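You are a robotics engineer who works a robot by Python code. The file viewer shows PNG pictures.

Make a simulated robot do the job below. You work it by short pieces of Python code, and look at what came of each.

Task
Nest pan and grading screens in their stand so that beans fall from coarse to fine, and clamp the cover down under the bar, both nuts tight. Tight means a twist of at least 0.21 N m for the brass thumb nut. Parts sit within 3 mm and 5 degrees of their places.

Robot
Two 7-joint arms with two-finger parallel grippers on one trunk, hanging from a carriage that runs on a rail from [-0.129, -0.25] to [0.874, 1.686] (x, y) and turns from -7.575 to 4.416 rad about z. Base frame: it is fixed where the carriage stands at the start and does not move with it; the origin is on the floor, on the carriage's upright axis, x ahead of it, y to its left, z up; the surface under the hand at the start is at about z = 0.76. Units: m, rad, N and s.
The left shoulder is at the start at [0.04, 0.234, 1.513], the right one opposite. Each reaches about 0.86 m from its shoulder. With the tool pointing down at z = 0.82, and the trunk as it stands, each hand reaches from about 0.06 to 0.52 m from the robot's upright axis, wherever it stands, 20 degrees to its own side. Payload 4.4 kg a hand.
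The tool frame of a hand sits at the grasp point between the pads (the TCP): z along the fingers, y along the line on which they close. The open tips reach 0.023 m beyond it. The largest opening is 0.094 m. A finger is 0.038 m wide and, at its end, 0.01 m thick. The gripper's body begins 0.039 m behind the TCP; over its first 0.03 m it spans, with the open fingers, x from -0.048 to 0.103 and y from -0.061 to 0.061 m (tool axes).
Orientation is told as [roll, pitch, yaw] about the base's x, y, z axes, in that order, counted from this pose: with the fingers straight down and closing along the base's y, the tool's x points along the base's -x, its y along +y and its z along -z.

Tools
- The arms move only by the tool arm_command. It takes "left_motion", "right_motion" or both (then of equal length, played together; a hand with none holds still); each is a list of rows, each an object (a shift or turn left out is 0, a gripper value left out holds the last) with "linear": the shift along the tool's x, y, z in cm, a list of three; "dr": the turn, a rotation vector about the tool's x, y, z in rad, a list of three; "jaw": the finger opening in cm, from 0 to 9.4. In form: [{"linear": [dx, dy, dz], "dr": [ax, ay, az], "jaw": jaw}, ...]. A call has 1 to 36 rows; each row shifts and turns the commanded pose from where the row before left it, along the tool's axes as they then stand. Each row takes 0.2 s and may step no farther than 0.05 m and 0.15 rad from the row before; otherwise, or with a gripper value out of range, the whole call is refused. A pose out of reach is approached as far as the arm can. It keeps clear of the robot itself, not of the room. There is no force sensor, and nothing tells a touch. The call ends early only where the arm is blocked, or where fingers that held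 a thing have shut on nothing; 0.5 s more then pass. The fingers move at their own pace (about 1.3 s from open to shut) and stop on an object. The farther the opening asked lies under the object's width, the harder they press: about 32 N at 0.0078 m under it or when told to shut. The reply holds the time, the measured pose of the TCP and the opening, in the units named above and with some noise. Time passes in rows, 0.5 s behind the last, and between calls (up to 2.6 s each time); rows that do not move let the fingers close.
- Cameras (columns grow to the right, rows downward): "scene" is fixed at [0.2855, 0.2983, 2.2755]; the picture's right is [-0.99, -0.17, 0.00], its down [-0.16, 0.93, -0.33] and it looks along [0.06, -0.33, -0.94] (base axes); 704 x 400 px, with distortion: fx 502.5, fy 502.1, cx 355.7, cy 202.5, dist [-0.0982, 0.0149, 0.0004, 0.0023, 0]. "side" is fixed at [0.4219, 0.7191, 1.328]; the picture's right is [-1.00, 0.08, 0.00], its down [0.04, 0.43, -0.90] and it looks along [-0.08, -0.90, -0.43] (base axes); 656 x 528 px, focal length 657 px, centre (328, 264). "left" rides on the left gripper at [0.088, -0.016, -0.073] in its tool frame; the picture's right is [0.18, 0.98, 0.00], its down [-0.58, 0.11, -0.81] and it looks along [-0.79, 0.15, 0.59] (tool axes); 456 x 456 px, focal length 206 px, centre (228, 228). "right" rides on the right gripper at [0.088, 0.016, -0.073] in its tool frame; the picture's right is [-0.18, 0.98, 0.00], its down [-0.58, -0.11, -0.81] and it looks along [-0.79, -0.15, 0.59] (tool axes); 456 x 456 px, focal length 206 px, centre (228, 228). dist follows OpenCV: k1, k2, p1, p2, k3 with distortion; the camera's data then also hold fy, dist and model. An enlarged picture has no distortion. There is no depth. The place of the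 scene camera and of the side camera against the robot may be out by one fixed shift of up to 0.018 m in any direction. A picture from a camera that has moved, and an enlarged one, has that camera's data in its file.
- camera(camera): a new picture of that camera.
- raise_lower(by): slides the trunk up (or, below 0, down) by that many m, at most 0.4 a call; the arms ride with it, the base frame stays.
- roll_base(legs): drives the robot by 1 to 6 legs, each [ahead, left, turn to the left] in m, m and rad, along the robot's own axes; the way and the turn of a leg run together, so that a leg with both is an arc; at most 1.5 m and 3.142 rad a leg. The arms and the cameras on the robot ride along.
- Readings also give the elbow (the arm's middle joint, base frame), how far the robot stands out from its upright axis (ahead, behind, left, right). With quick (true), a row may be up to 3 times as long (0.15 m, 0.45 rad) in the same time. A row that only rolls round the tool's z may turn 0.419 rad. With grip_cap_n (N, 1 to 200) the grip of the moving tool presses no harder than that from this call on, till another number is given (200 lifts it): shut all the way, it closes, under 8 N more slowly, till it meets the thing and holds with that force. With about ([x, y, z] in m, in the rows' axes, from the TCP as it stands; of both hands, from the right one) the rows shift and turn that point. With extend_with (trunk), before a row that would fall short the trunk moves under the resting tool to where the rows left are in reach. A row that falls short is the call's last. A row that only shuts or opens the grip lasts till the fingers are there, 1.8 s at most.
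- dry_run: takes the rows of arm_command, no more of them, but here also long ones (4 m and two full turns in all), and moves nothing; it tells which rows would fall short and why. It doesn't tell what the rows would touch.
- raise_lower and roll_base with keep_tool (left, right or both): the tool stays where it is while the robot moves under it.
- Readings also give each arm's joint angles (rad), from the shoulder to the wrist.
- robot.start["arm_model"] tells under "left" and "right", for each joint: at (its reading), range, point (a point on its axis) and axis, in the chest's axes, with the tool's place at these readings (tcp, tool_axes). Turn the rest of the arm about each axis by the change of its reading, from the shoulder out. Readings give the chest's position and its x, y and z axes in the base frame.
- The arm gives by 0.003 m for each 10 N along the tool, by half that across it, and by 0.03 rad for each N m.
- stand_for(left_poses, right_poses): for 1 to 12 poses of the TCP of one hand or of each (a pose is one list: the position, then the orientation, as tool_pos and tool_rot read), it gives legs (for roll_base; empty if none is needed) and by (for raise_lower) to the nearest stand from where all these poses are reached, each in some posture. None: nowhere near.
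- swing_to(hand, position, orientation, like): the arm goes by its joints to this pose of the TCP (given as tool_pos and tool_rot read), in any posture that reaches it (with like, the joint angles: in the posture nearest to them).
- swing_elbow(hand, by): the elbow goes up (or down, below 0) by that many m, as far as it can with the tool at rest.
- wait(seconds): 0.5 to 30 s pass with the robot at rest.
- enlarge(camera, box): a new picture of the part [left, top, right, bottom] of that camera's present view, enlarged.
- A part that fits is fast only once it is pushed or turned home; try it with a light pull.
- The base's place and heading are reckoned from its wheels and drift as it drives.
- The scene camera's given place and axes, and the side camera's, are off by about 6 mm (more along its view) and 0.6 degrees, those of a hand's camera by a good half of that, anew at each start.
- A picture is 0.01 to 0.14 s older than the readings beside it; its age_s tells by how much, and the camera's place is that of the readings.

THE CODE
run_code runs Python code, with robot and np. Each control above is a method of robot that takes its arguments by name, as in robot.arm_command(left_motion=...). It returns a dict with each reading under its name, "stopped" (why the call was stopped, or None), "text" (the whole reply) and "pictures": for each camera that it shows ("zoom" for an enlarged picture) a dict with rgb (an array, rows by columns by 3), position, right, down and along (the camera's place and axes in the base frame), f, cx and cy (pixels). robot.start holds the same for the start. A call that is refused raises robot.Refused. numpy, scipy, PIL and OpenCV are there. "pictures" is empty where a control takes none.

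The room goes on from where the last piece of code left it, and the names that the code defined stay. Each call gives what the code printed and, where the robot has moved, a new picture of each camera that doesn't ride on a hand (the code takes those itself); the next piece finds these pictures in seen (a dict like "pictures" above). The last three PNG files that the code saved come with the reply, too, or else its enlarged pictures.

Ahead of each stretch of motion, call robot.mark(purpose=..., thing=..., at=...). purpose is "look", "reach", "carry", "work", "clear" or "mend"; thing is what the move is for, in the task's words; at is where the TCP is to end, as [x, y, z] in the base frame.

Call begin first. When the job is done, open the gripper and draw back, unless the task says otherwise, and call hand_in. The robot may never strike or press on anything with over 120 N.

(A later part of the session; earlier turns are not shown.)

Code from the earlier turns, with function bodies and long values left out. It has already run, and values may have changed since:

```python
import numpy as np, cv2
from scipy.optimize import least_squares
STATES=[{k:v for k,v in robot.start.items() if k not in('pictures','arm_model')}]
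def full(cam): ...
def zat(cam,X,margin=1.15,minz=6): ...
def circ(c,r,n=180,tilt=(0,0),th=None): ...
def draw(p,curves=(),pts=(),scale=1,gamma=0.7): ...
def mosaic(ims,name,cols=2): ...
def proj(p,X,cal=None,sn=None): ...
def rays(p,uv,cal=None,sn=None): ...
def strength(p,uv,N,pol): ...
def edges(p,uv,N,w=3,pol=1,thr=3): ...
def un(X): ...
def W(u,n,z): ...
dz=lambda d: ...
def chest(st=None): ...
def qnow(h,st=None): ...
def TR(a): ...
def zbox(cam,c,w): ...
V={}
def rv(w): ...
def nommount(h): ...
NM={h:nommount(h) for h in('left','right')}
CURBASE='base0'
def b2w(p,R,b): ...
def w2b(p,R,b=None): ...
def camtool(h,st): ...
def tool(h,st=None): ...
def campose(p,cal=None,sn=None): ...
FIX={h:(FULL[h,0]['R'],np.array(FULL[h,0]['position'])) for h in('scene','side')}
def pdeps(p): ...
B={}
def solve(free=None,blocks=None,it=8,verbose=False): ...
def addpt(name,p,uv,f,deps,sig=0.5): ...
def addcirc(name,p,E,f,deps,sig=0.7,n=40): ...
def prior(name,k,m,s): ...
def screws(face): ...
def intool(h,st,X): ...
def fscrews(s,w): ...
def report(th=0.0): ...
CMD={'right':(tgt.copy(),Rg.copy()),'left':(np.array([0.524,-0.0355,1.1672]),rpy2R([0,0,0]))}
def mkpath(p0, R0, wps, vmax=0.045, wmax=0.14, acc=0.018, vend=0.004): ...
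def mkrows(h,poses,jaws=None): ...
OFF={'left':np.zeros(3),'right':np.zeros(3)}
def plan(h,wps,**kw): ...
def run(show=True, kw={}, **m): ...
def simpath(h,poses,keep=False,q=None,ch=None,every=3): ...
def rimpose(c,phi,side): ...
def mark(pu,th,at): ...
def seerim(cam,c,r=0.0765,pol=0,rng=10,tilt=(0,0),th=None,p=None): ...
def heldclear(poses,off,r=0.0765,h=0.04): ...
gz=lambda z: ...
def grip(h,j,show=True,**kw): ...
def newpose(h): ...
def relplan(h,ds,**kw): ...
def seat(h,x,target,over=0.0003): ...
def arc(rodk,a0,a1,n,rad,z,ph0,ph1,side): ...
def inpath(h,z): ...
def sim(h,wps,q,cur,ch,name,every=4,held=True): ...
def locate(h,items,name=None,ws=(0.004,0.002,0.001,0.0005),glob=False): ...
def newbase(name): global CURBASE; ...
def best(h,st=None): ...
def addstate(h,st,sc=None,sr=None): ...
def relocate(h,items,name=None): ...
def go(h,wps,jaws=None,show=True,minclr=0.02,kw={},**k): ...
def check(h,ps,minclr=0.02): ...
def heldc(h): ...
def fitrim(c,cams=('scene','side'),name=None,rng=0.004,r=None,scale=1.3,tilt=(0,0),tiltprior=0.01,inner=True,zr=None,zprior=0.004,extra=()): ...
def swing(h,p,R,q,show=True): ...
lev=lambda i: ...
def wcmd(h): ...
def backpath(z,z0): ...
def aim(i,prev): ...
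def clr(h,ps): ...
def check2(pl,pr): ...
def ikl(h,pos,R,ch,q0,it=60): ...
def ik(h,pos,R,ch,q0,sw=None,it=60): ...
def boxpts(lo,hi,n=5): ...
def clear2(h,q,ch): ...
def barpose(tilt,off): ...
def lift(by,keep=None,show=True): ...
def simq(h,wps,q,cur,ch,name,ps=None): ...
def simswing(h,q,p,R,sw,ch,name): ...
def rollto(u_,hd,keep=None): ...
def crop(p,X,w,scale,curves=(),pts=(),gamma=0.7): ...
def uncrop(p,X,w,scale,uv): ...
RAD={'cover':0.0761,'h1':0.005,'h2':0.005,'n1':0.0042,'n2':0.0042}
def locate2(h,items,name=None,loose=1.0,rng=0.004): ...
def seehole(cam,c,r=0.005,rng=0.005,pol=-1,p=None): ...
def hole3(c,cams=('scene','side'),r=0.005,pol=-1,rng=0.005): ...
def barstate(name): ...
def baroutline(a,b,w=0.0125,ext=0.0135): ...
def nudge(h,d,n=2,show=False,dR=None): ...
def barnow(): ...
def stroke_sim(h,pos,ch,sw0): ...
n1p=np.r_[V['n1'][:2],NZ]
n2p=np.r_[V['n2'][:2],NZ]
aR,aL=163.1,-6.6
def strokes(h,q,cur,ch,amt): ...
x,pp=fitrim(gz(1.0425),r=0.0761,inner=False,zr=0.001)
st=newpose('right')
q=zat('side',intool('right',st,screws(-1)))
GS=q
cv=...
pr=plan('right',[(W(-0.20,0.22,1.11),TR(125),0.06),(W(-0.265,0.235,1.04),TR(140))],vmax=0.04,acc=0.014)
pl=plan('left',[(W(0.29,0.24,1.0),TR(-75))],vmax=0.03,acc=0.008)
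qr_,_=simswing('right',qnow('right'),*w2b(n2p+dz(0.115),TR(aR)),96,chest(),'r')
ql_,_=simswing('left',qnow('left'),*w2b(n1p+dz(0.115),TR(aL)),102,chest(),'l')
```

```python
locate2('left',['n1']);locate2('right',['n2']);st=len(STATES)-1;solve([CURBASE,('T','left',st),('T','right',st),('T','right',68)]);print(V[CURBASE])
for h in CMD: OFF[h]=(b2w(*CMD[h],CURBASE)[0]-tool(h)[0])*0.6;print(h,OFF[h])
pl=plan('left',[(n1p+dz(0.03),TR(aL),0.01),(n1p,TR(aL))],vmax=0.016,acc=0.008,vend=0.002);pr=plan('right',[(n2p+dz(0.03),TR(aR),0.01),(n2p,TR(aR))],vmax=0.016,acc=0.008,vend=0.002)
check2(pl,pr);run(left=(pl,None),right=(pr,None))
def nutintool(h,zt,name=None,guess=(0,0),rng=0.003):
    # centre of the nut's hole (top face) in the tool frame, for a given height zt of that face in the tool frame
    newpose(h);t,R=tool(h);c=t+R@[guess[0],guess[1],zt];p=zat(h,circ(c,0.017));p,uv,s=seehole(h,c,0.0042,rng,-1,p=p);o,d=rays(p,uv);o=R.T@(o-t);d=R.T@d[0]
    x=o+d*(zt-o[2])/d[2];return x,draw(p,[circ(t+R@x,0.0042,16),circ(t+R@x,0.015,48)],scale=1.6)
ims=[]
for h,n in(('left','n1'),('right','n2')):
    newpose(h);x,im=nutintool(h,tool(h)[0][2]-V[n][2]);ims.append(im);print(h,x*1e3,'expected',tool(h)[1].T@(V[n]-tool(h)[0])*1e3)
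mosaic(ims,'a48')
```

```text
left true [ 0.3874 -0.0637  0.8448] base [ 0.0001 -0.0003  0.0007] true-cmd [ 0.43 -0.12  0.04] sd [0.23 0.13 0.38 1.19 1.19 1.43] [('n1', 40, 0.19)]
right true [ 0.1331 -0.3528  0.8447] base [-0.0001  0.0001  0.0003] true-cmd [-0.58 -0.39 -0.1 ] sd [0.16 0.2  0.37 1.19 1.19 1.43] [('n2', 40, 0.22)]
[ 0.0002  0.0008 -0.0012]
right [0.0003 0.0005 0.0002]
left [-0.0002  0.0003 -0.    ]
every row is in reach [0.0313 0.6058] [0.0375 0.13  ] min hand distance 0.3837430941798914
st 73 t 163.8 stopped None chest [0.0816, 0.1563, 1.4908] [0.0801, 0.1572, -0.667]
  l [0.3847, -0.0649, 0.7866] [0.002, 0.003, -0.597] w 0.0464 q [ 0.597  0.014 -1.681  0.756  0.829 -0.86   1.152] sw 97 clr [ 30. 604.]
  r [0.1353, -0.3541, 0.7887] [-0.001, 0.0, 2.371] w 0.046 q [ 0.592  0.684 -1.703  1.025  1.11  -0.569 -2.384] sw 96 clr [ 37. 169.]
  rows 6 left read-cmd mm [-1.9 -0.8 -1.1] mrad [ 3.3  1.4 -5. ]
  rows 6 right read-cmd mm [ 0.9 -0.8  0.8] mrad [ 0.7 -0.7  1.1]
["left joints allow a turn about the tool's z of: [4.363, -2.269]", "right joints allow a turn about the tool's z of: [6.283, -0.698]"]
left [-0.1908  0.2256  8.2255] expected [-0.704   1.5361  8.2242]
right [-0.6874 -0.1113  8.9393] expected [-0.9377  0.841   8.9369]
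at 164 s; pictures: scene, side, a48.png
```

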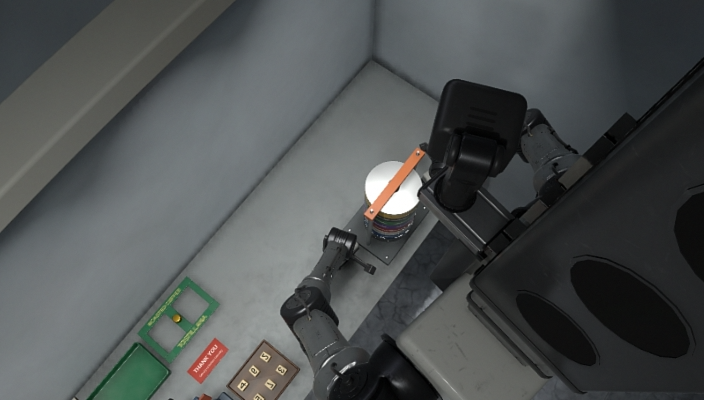

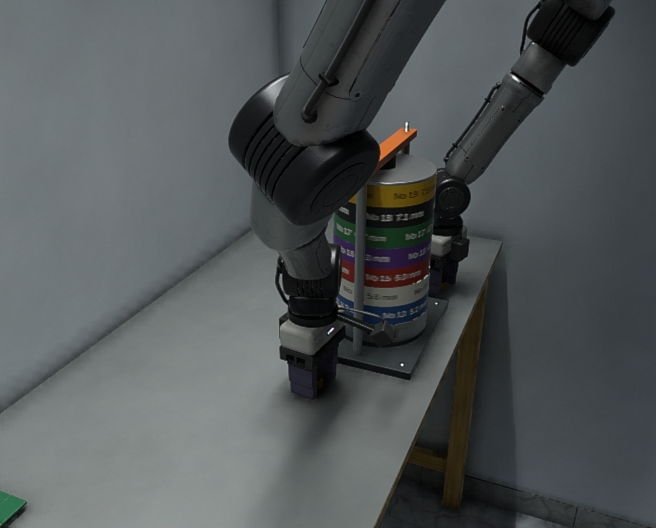

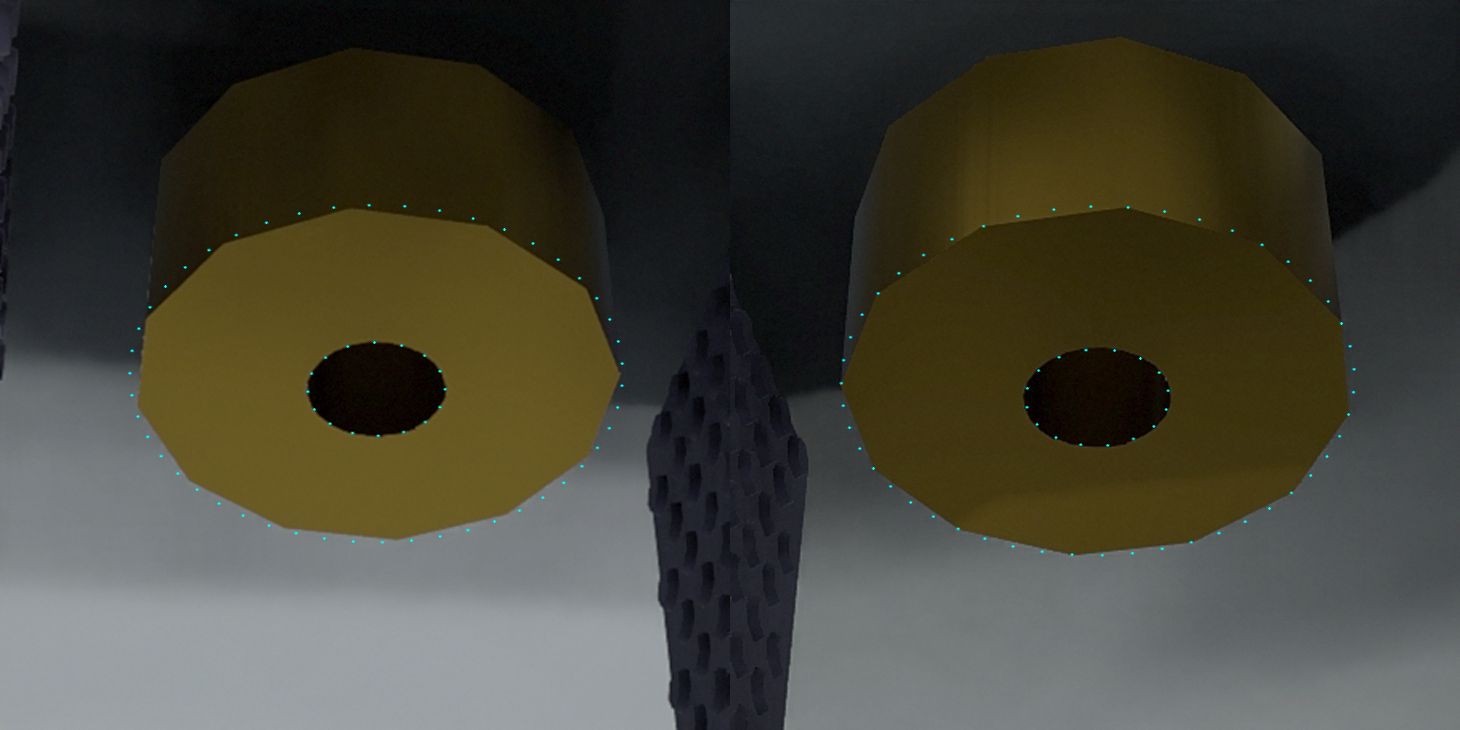

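```python
run(left=([CMD['left']],[0]),right=([CMD['right']],[0]),show=False);print(STATES[-1]['left_grip_width'],STATES[-1]['right_grip_width'])
NR=0.015;NH=0.014
def nutpts(x,NR=NR):
    # x: centre of the top face (tool frame), angle of a corner, two tilts. Returns sample points and their tangents
    a=x[3]+np.arange(13)*np.pi/6;C=np.stack([NR*np.cos(a),NR*np.sin(a),0*a],1);Pn=[];Tn=[]
    for i in range(12):
        m=(C[i]+C[i+1])/2;am=np.degrees(np.arctan2(m[1],m[0]))
        for s in np.linspace(0.15,0.85,6):
            Pn.append(C[i]+(C[i+1]-C[i])*s);Tn.append(C[i+1]-C[i])
    Pn=np.array(Pn);Tn=np.array(Tn);th=np.linspace(0,2*np.pi,36,endpoint=False)
    Pn=np.vstack([Pn,Pn+[0,0,NH],np.stack([x[6]*np.cos(th),x[6]*np.sin(th),0*th],1)]);Tn=np.vstack([Tn,Tn,0.008*np.stack([-np.sin(th),np.cos(th),0*th],1)])
    Q=rv(np.array([x[4],x[5],0]));return Pn@Q.T+x[:3],Tn@Q.T
def fitnut(h,x0,rng=0.002,tiltprior=0.01,zprior=None,hole=True):
    newpose(h);t,R=tool(h);x=np.array(x0,float);p=zat(h,np.vstack([circ(t+R@x[:3],0.017),circ(t+R@(x[:3]+[0,0,0.03]),0.012)]))
    def uvn(x):
        Pn,Tn=nutpts(x);uv=proj(p,Pn@R.T+t);d=proj(p,(Pn+Tn*0.01)@R.T+t)-uv;d/=np.linalg.norm(d,axis=1)[:,None];return uv,np.stack([d[:,1],-d[:,0]],1),Pn
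    def vis(x,Pn):
        v=np.ones(len(Pn),bool);d=Pn[72:144,:2]-x[:2];c=NM[h][0][:2]/np.linalg.norm(NM[h][0][:2]);v[72:144]=d@c>0.005;v[144:]=hole;return v
    best_=(-1,);m=rng*p['f']/0.12;a=np.arange(-m,m+.1,1.5);D=np.stack(np.meshgrid(a,a),-1).reshape(-1,1,2)
    for an in np.radians(np.arange(0,30,3)):
        y=x.copy();y[3]=an;uv,N,Pn=uvn(y);v=vis(y,Pn);s=np.tanh(strength(p,uv[v][None]+D,N[v][None],0)/5).mean(1);i=s.argmax()
        if s[i]>best_[0]: best_=(s[i],an,D[i,0])
    o,d=rays(p,proj(p,t+R@x[:3])+best_[2]);o=R.T@(o-t);d=R.T@d[0];x[:3]=o+d*(x[2]-o[2])/d[2];x[3]=best_[1]
    for w in(6,4,2.5,1.75):
        uv,N,Pn=uvn(x);v=vis(x,Pn);idx=[];E=[]
        for i in np.where(v)[0]:
            e=edges(p,uv[i:i+1],N[i:i+1],w,0,thr=2)
            if len(e): idx.append(i);E.append(e[0])
        E=np.array(E)
        def f(y):
            uv,N,_=uvn(y);return np.r_[((uv[idx]-E)*N[idx]).sum(1),y[4:6]/tiltprior*0.3,(y[6]-0.0043)/0.0002*0.3,(y[2]-x0[2])/(zprior or 1)*0.3]
        x=least_squares(f,x,loss='soft_l1',f_scale=0.3,x_scale=[1e-3]*3+[0.05]*3+[1e-3]).x
    r=f(x)[:-4];print(h,'nut in tool mm',np.round(x[:3]*1e3,2),'corner deg',round(np.degrees(x[3])%30,1),'tilt',np.round(np.degrees(x[4:6]),2),'hole',round(x[6]*1e3,2),'n',len(idx),'med',round(float(np.median(np.abs(r))),2),'top z',round((t+R@x[:3])[2],4))
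    return x,draw(p,[nutpts(x)[0]@R.T+t],E,scale=1.6,gamma=0.55)
NT={};ims=[]
for h in CMD: NT[h],im=fitnut(h,[-0.0007,0,0.0088,0,0,0,0.0043]);ims.append(im)
mosaic(ims,'a49')
```

```text
["left joints allow a turn about the tool's z of: [4.363, -2.269]", "right joints allow a turn about the tool's z of: [6.283, -0.698]"]
0.0283 0.0283
right nut in tool mm [-0.55  0.04  8.57] corner deg 15.2 tilt [-0.12  0.11] hole 4.29 n 124 med 0.12 top z 0.7793
left nut in tool mm [-0.49 -0.12  9.11] corner deg 14.7 tilt [-0.07  0.11] hole 4.25 n 131 med 0.14 top z 0.7796
at 165 s; pictures: scene, side, a49.png
```

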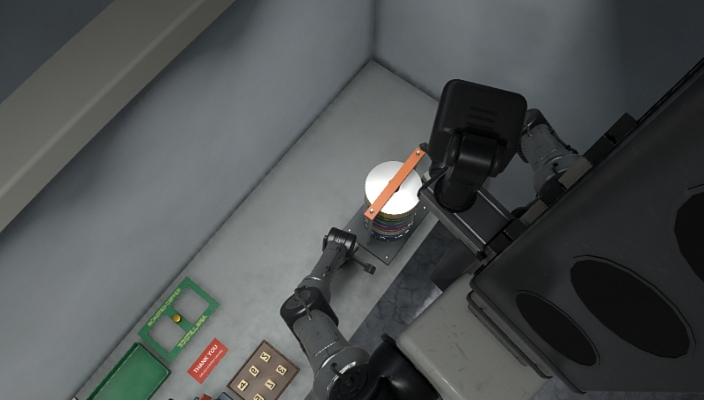

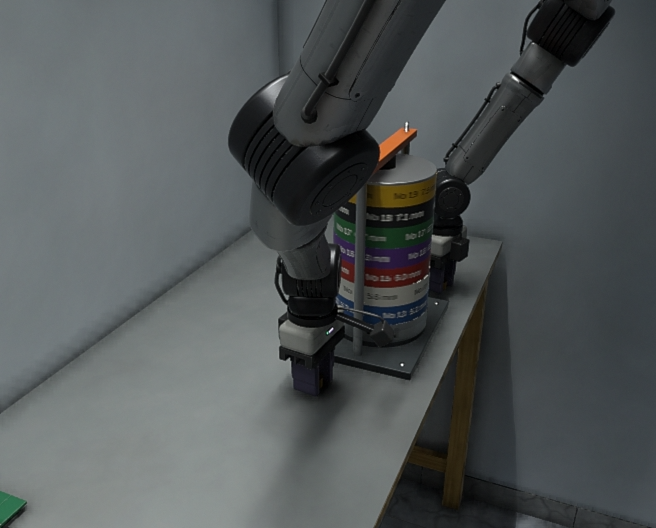

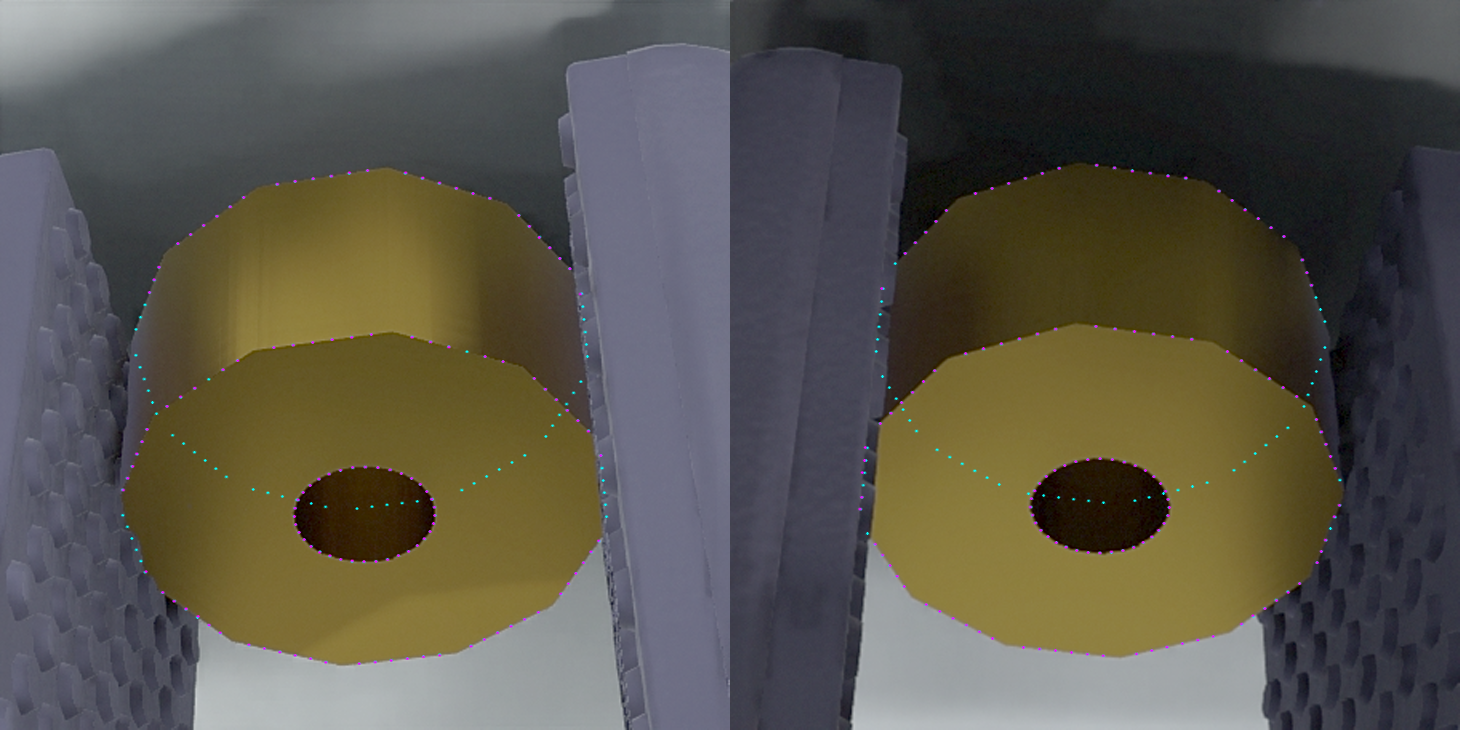

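```python
Rw=TR(213);hp=V['s2']+dz(0.005)-Rw@(NT['right'][:3]+[0,0,0.020])
mark('carry','brass thumb nut (right)',hp-dz(0.006))
OFF['right']=np.zeros(3)
pr=plan('right',[(n2p+W(-0.005,-0.005,0.24),TR(aR+10),0.05),(n2p+W(0.005,0.002,0.362),TR(198),0.045),(hp+dz(0.018),Rw,0.014),(hp,Rw)],vmax=0.04,acc=0.009,vend=0.0015)
pl=plan('left',[(n1p+W(0.012,0.008,0.2),TR(aL+12),0.05),(W(0.135,0.40,1.14),TR(30))],vmax=0.03,acc=0.009)
q=qnow('right');o=[]
for a,b in pr: q,e=ik('right',a,b,chest(),q);d=un(a-V['s2']);o.append([*np.round(np.array(clear2('right',q,chest()))*1e3),round(np.hypot(*d[:2])*1e3),round((d[2]-0.0286)*1e3)])
print(np.array(o).T,q)
check2(pl,pr);run(left=(pl,None),right=(pr,None))
NT['right'],im=fitnut('right',NT['right'])
t,R=tool('right');nb=t+R@(NT['right'][:3]+[0,0,0.02]);print(un(nb-V['s2'])*1e3)
q=zat('side',circ(V['s2']+dz(0.02),0.03));cvs=[circ(nb,0.008,24),circ(nb+dz(0.006),0.015,36),circ(V['s2'],0.003,12),circ(V['s2']-dz(0.015),0.004,12)]
mosaic([draw(q,cvs,scale=1.8),draw(full('right'),cvs+[circ(V['cover@'],0.0761)],scale=2)],'a50')
```

```text
[[  38.   39.   41.   43.   45.   46.   48.   48.   53.   67.   86.   91.   79.   71.   62.   52.   51.]
 [ 163.  152.  135.  116.   97.   82.   69.   59.   52.   46.   43.   45.   54.   64.   70.   72.   72.]
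 [  57.   58.   59.   61.   64.   68.   68.   68.   76.   75.   86.   90.   79.   74.   66.   56.   55.]
 [  98.   99.   99.  100.  101.  103.  104.  104.  103.   99.   94.   74.   39.   12.    1.    1.    1.]
 [-323. -308. -285. -254. -216. -179. -141. -103.  -66.  -28.    6.   26.   27.   24.   16.    6.    5.]] [ 1.115   1.0386 -1.6598  2.0686  1.1216 -1.2709 -2.7946]
every row is in reach [0.0319 0.5899] [0.038 0.043] min hand distance 0.31235491504247614
st 75 t 168.4 stopped None chest [0.0816, 0.1564, 1.491] [0.0801, 0.1572, -0.667]
  l [0.4175, -0.0636, 1.1402] [0.003, 0.001, 0.047] w 0.0282 q [ 0.925  0.398 -1.377  1.92   0.99  -1.691  2.135] sw 79 clr [103. 590.]
  r [0.2217, -0.3056, 1.1224] [0.004, -0.003, -3.041] w 0.0282 q [ 1.107  1.033 -1.651  2.063  1.119 -1.278 -2.798] sw 92 clr [50. 73.]
  rows 17 left read-cmd mm [0.6 0.5 0.2] mrad [2.9 1.1 0.2]
  rows 17 right read-cmd mm [0.6 1.3 0.8] mrad [-4.3  2.6  1.4]
["left joints allow a turn about the tool's z of: [5.411, -1.047]", "right joints allow a turn about the tool's z of: [6.283, -0.175]"]
right nut in tool mm [-0.59  0.03  8.62] corner deg 15.2 tilt [-0.13  0.06] hole 4.32 n 127 med 0.18 top z 1.1124
[0.5528 0.3675 4.3919]
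at 168 s; pictures: scene, side
```

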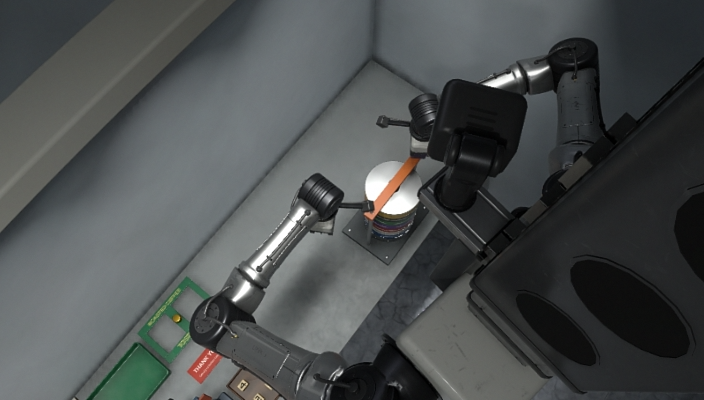

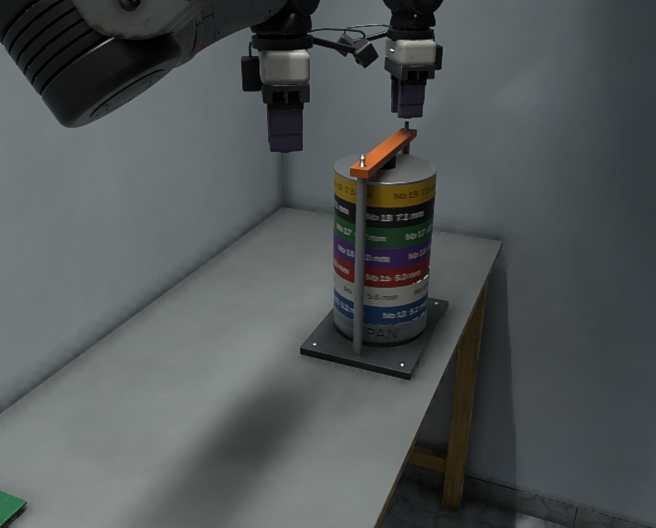

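View /workdir/runs/start0/a50.png

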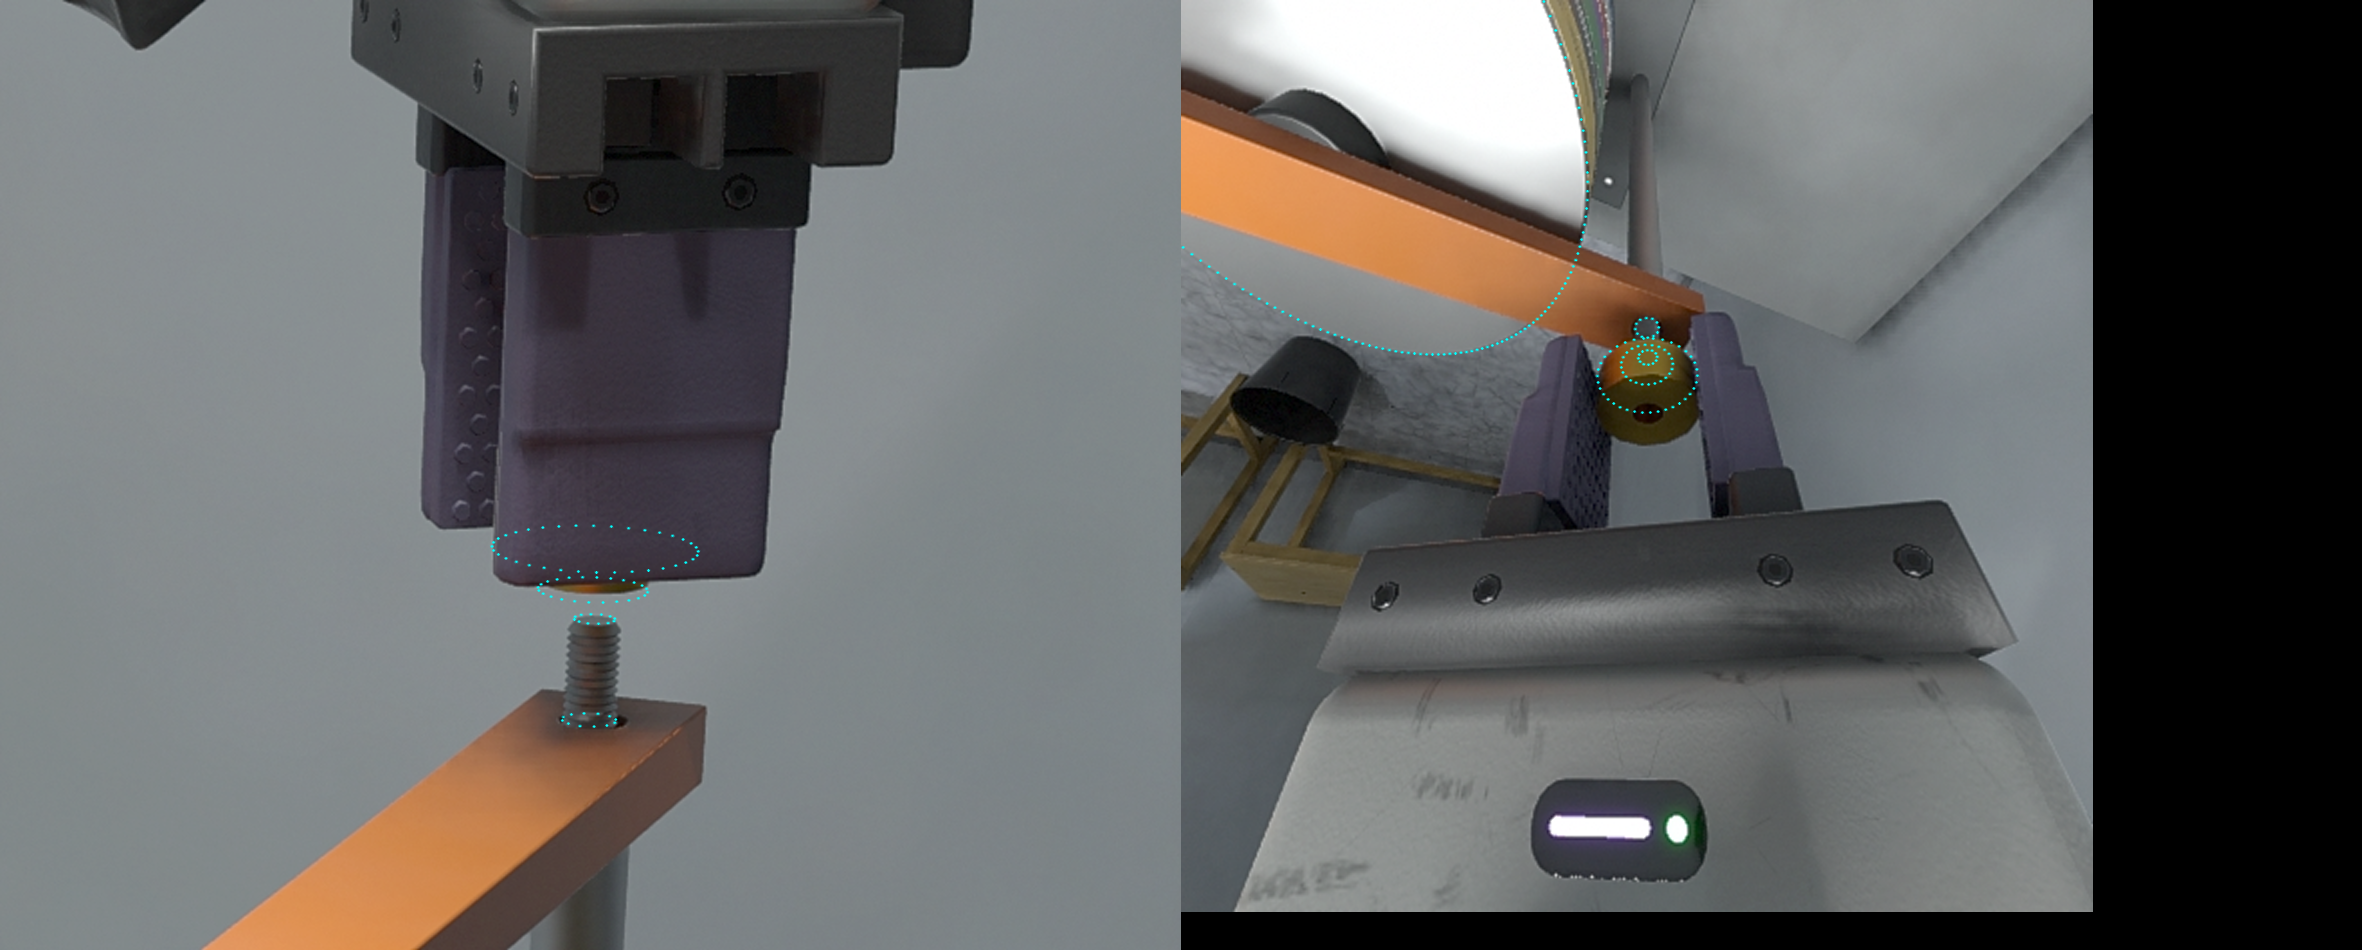

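```python
st=len(STATES)-1;t,R=tool('right');w=STATES[-1]['right_grip_width']
FS=np.vstack([intool('right',st,fscrews(s,w)) for s in(-1,1)])
GA=zat('side',np.vstack([FS,V['s2']]));GB2=zat('scene',np.vstack([FS,V['s2']]));GC=zat('right',np.vstack([circ(V['s2']-dz(0.015),0.02),circ(nb+dz(0.006),0.015)]))
mosaic([crop(GA,t,360,3,[FS]+cvs,gamma=0.5),crop(GB2,t,180,6,[FS]+cvs,gamma=0.5)],'b50')
mosaic([draw(GC,cvs+[baroutline(V['s1']-dz(0.015),V['s2']-dz(0.015),0.0128,0.0158)],scale=2.2,gamma=0.55)],'c50')
```

```text
at 168 s; pictures: c50.png
```

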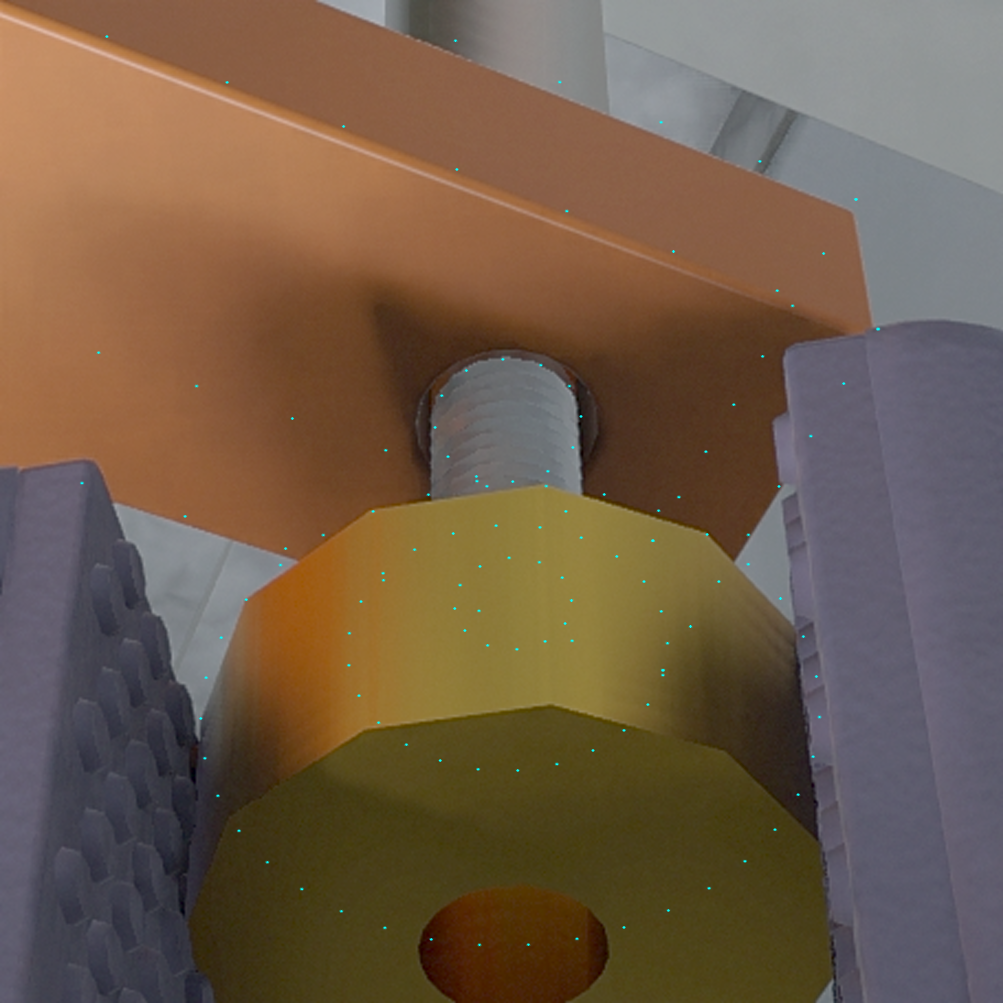

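```python
GA0=GA
nudge('right',W(-0.0003,0,-0.008),n=3,show=True)
def look(h,s,name,fit=True):
    st=newpose(h);t,R=tool(h);w=STATES[-1][h+'_grip_width']
    if fit: NT[h],im=fitnut(h,NT[h])
    nb=t+R@(NT[h][:3]+[0,0,0.02]);print('nut bottom - stud top',np.round(un(nb-V[s])*1e3,2),'tool-cmd',np.round(un(t-b2w(*CMD[h],CURBASE)[0])*1e3,2))
    FS=np.vstack([intool(h,st,fscrews(k,w)) for k in(-1,1)]+[intool(h,st,screws(k)) for k in(-1,1)])
    cvs=[circ(nb,0.008,24),circ(nb+dz(0.006),0.015,36),circ(V[s]-dz(0.015),0.004,12)]
    q=zat('side',circ(V[s]+dz(0.02),0.03));mosaic([crop(q,V[s]+dz(0.025),440,2,cvs+[FS],gamma=0.55),draw(zat(h,np.vstack([circ(V[s]-dz(0.015),0.02),circ(nb+dz(0.02),0.017)])),cvs,scale=1.9,gamma=0.55)],name);return nb,q
nb,q1_=look('right','s2','a51')
```

```text
st 76 t 169.4 stopped None chest [0.0815, 0.1564, 1.491] [0.0801, 0.1572, -0.667]
  l [0.4173, -0.0635, 1.14] [0.001, 0.002, 0.046] w 0.0282 q [ 0.925  0.398 -1.377  1.92   0.99  -1.691  2.135] sw 79 clr [103. 590.]
  r [0.2212, -0.3076, 1.1124] [0.004, -0.003, -3.041] w 0.0282 q [ 1.094  1.028 -1.655  2.051  1.105 -1.265 -2.8  ] sw 93 clr [42. 74.]
  rows 3 right read-cmd mm [ 0.2 -0.4 -1.2] mrad [-4.3  2.6  1.4]
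["right joints allow a turn about the tool's z of: [6.283, -0.175]"]
right nut in tool mm [-0.54  0.03  8.58] corner deg 15.3 tilt [-0.13  0.1 ] hole 4.29 n 129 med 0.16 top z 1.104
nut bottom - stud top [ 0.03  0.37 -4.01] tool-cmd [ 0.46  0.4  -1.  ]
at 169 s; pictures: scene, side, a51.png
```

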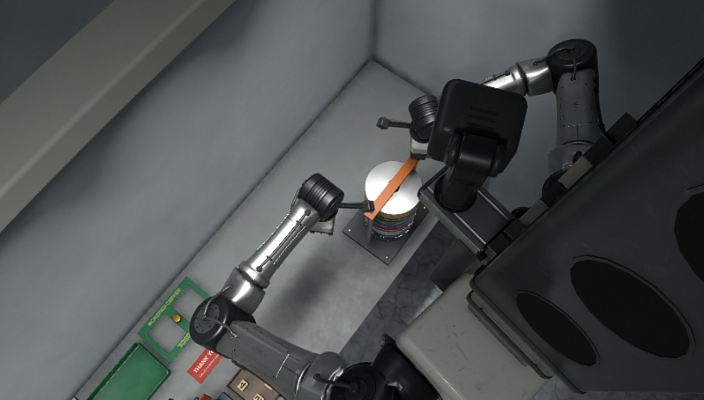

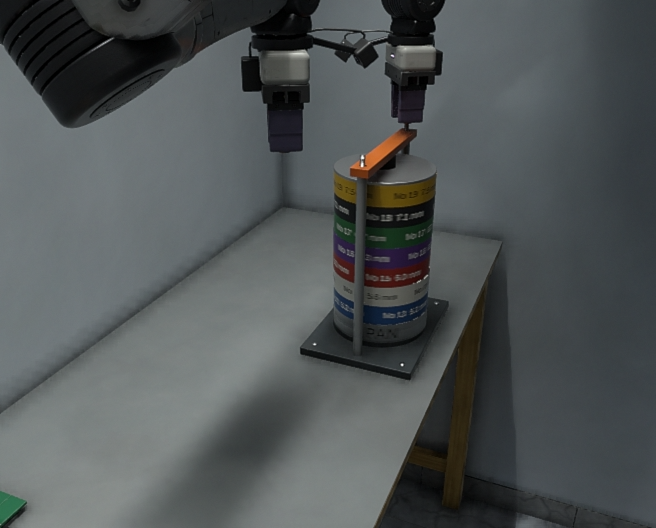

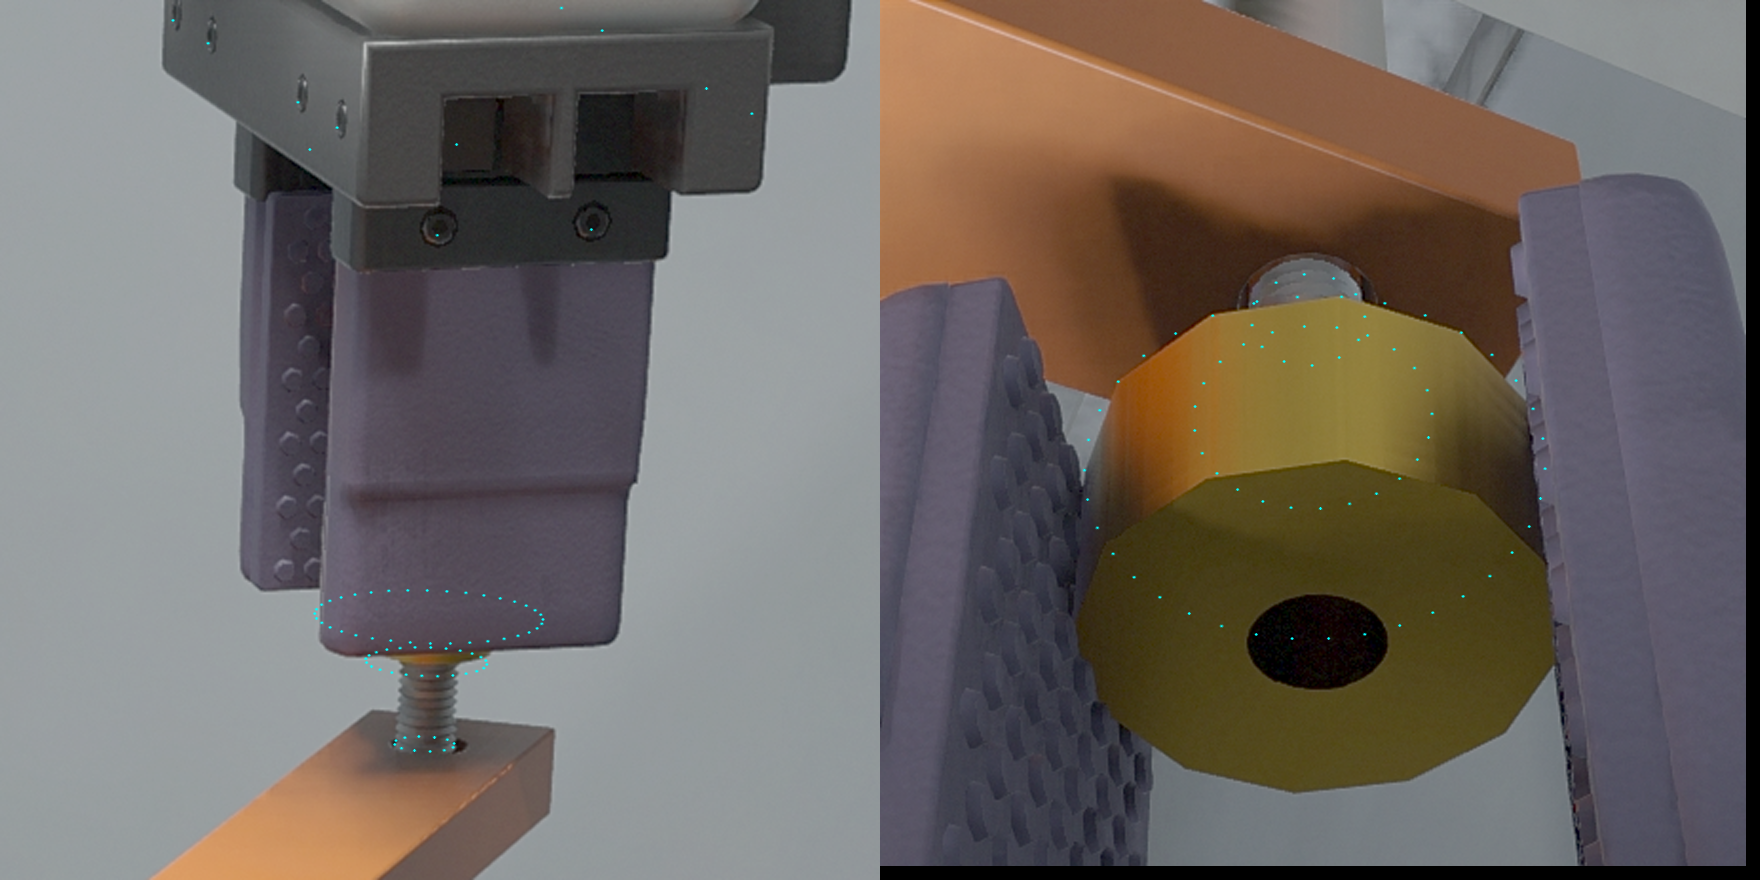

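```python
def shift(pa,Xa,pb,Xb,hw=(55,22),m=25):
    # true displacement (image right, image up, in m) of a patch between two side pictures
    ca=np.round(proj(pa,Xa)[0]).astype(int);cb=np.round(proj(pb,Xb)[0]).astype(int);f=lambda p:(p['rgb'].astype(np.float32)/255)**0.5
    T=f(pa)[ca[1]-hw[1]:ca[1]+hw[1],ca[0]-hw[0]:ca[0]+hw[0]];I=f(pb)[cb[1]-hw[1]-m:cb[1]+hw[1]+m,cb[0]-hw[0]-m:cb[0]+hw[0]+m]
    S_=cv2.matchTemplate(I,T,cv2.TM_CCOEFF_NORMED);j,i=np.unravel_index(S_.argmax(),S_.shape)
    pk=lambda a,b,c:0.5*(a-c)/(a-2*b+c);d=np.array([i+pk(*S_[j,i-1:i+2]),j+pk(*S_[j-1:j+2,i])])-m
    o,da=rays(pa,ca);o,db=rays(pb,cb+d);L=np.linalg.norm((Xa-o)[:2]);A=da[0]*L/np.linalg.norm(da[0][:2]);B_=db[0]*L/np.linalg.norm(db[0][:2]);return un(B_-A)*1e3,S_.max()
def fsc(h):
    st=newpose(h);c=[intool(h,st,fscrews(k,STATES[-1][h+'_grip_width'])).mean(0) for k in(-1,1)];return min(c,key=lambda X:np.linalg.norm(X-FIX['side'][1]))
Xa=fsc('right');print('last step',shift(q1_,Xa,GA0,Xa+dz(0.008)))
nudge('right',W(0,0,-0.004),n=2,show=True)
nb,q2_=look('right','s2','a52');print(shift(q1_,Xa,q2_,fsc('right')))
```

```text
last step (array([0.1376, 0.498 , 7.9226]), np.float32(0.87753886))
st 77 t 170.3 stopped None chest [0.0815, 0.1564, 1.491] [0.0801, 0.1572, -0.667]
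  l [0.4174, -0.0636, 1.14] [0.001, 0.002, 0.046] w 0.0282 q [ 0.925  0.398 -1.377  1.92   0.99  -1.691  2.135] sw 79 clr [103. 590.]
  r [0.2206, -0.3068, 1.1099] [0.004, -0.003, -3.041] w 0.0282 q [ 1.089  1.026 -1.656  2.046  1.1   -1.26  -2.8  ] sw 93 clr [40. 75.]
  rows 2 right read-cmd mm [-0.4  0.4  0.3] mrad [-4.3  2.6  1.4]
["right joints allow a turn about the tool's z of: [6.283, -0.175]"]
right nut in tool mm [-0.5   0.04  8.54] corner deg 15.4 tilt [-0.12  0.15] hole 4.3 n 128 med 0.14 top z 1.1016
nut bottom - stud top [ 0.23  0.09 -6.47] tool-cmd [0.64 0.08 0.5 ]
(array([-0.105 , -0.3808, -3.6357]), np.float32(0.8805129))
at 170 s; pictures: scene, side, a52.png
```

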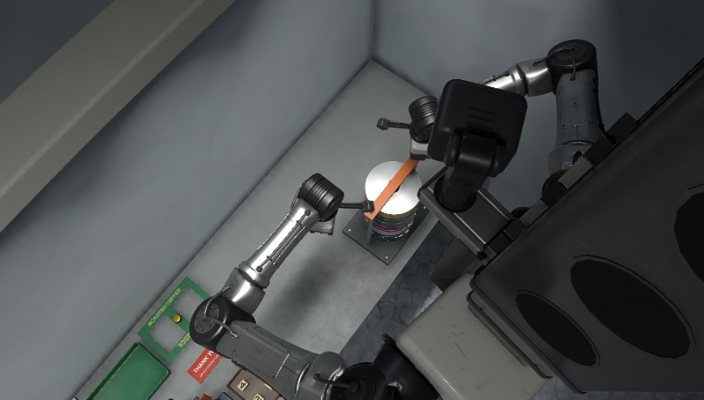

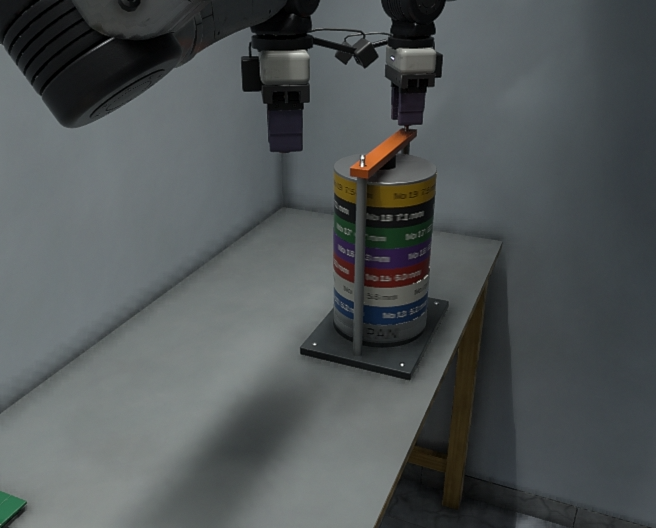

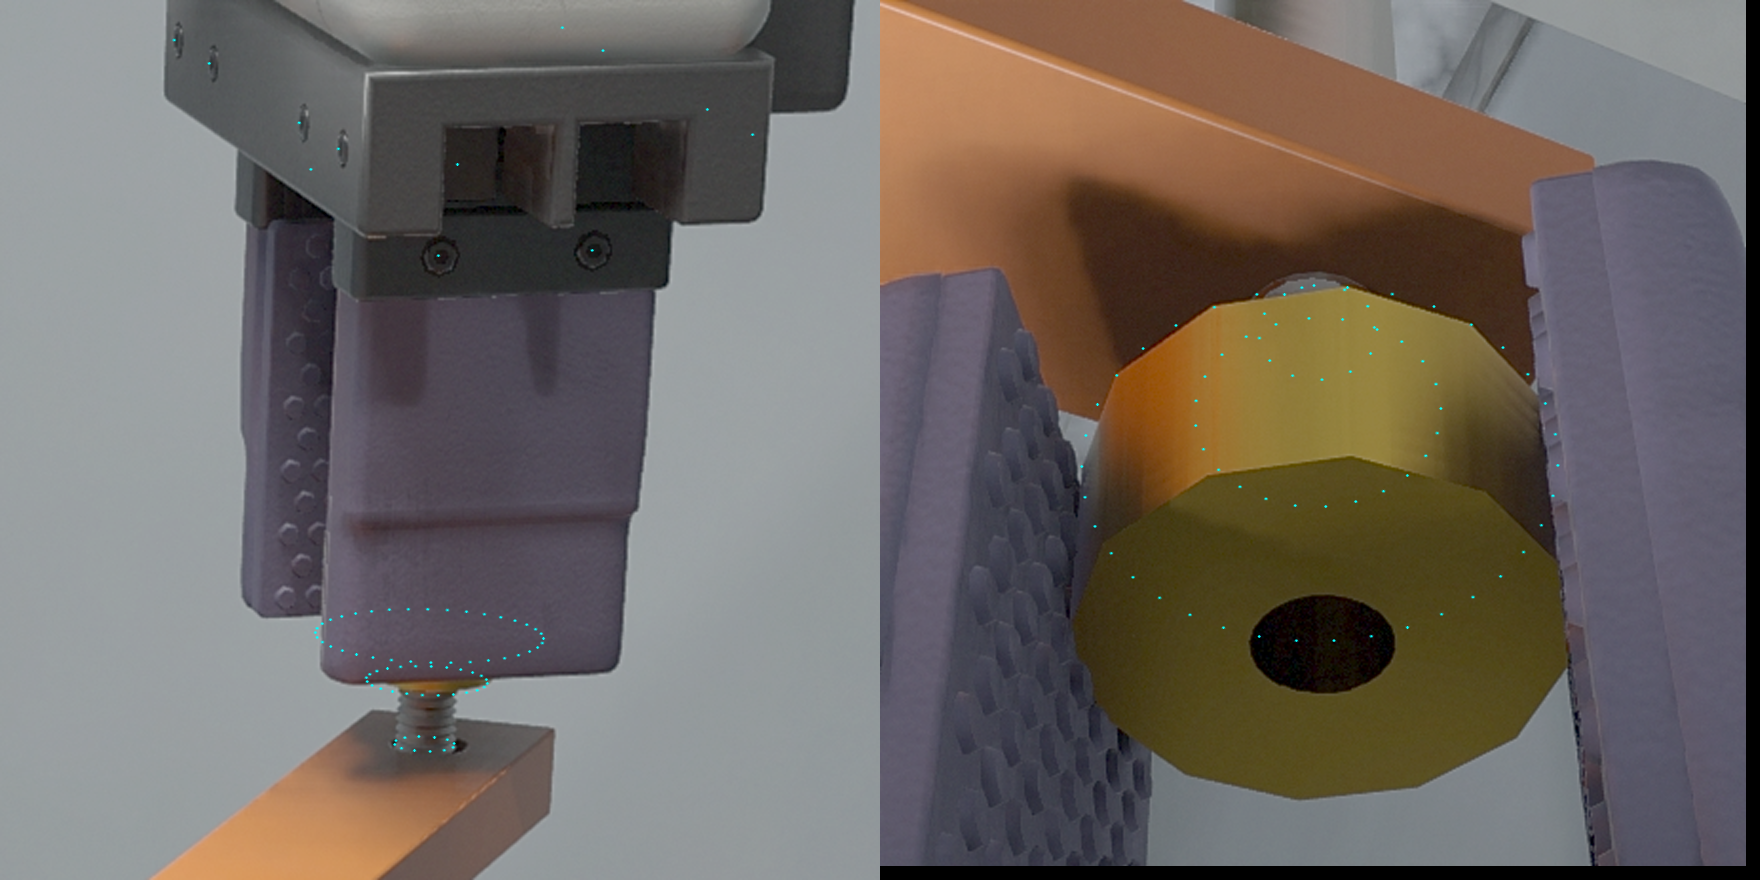

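```python
Xa=fsc('right')
nudge('right',W(0,0,-0.005),n=2,show=True)
nb,q3_=look('right','s2','a53');print(shift(q2_,Xa,q3_,fsc('right')))
```

```text
st 78 t 171.0 stopped None chest [0.0817, 0.1563, 1.4911] [0.0801, 0.1573, -0.667]
  l [0.4176, -0.0637, 1.1402] [0.001, 0.0, 0.046] w 0.0282 q [ 0.925  0.398 -1.377  1.92   0.99  -1.691  2.135] sw 79 clr [103. 590.]
  r [0.2211, -0.3067, 1.1056] [0.0, 0.002, -3.041] w 0.0283 q [ 1.08   1.023 -1.658  2.037  1.094 -1.248 -2.803] sw 93 clr [35. 75.]
  rows 2 right read-cmd mm [0.1 0.5 1. ] mrad [ 0.2 -2.   1.4]
["right joints allow a turn about the tool's z of: [6.283, -0.175]"]
right nut in tool mm [-0.42  0.05  8.7 ] corner deg 15.3 tilt [-0.04  0.15] hole 4.3 n 130 med 0.15 top z 1.097
nut bottom - stud top [  0.52   0.94 -11.04] tool-cmd [0.75 0.8  1.08]
(array([ 0.062 ,  0.2246, -4.0734]), np.float32(0.88439584))
at 171 s; pictures: scene, side, a53.png
```

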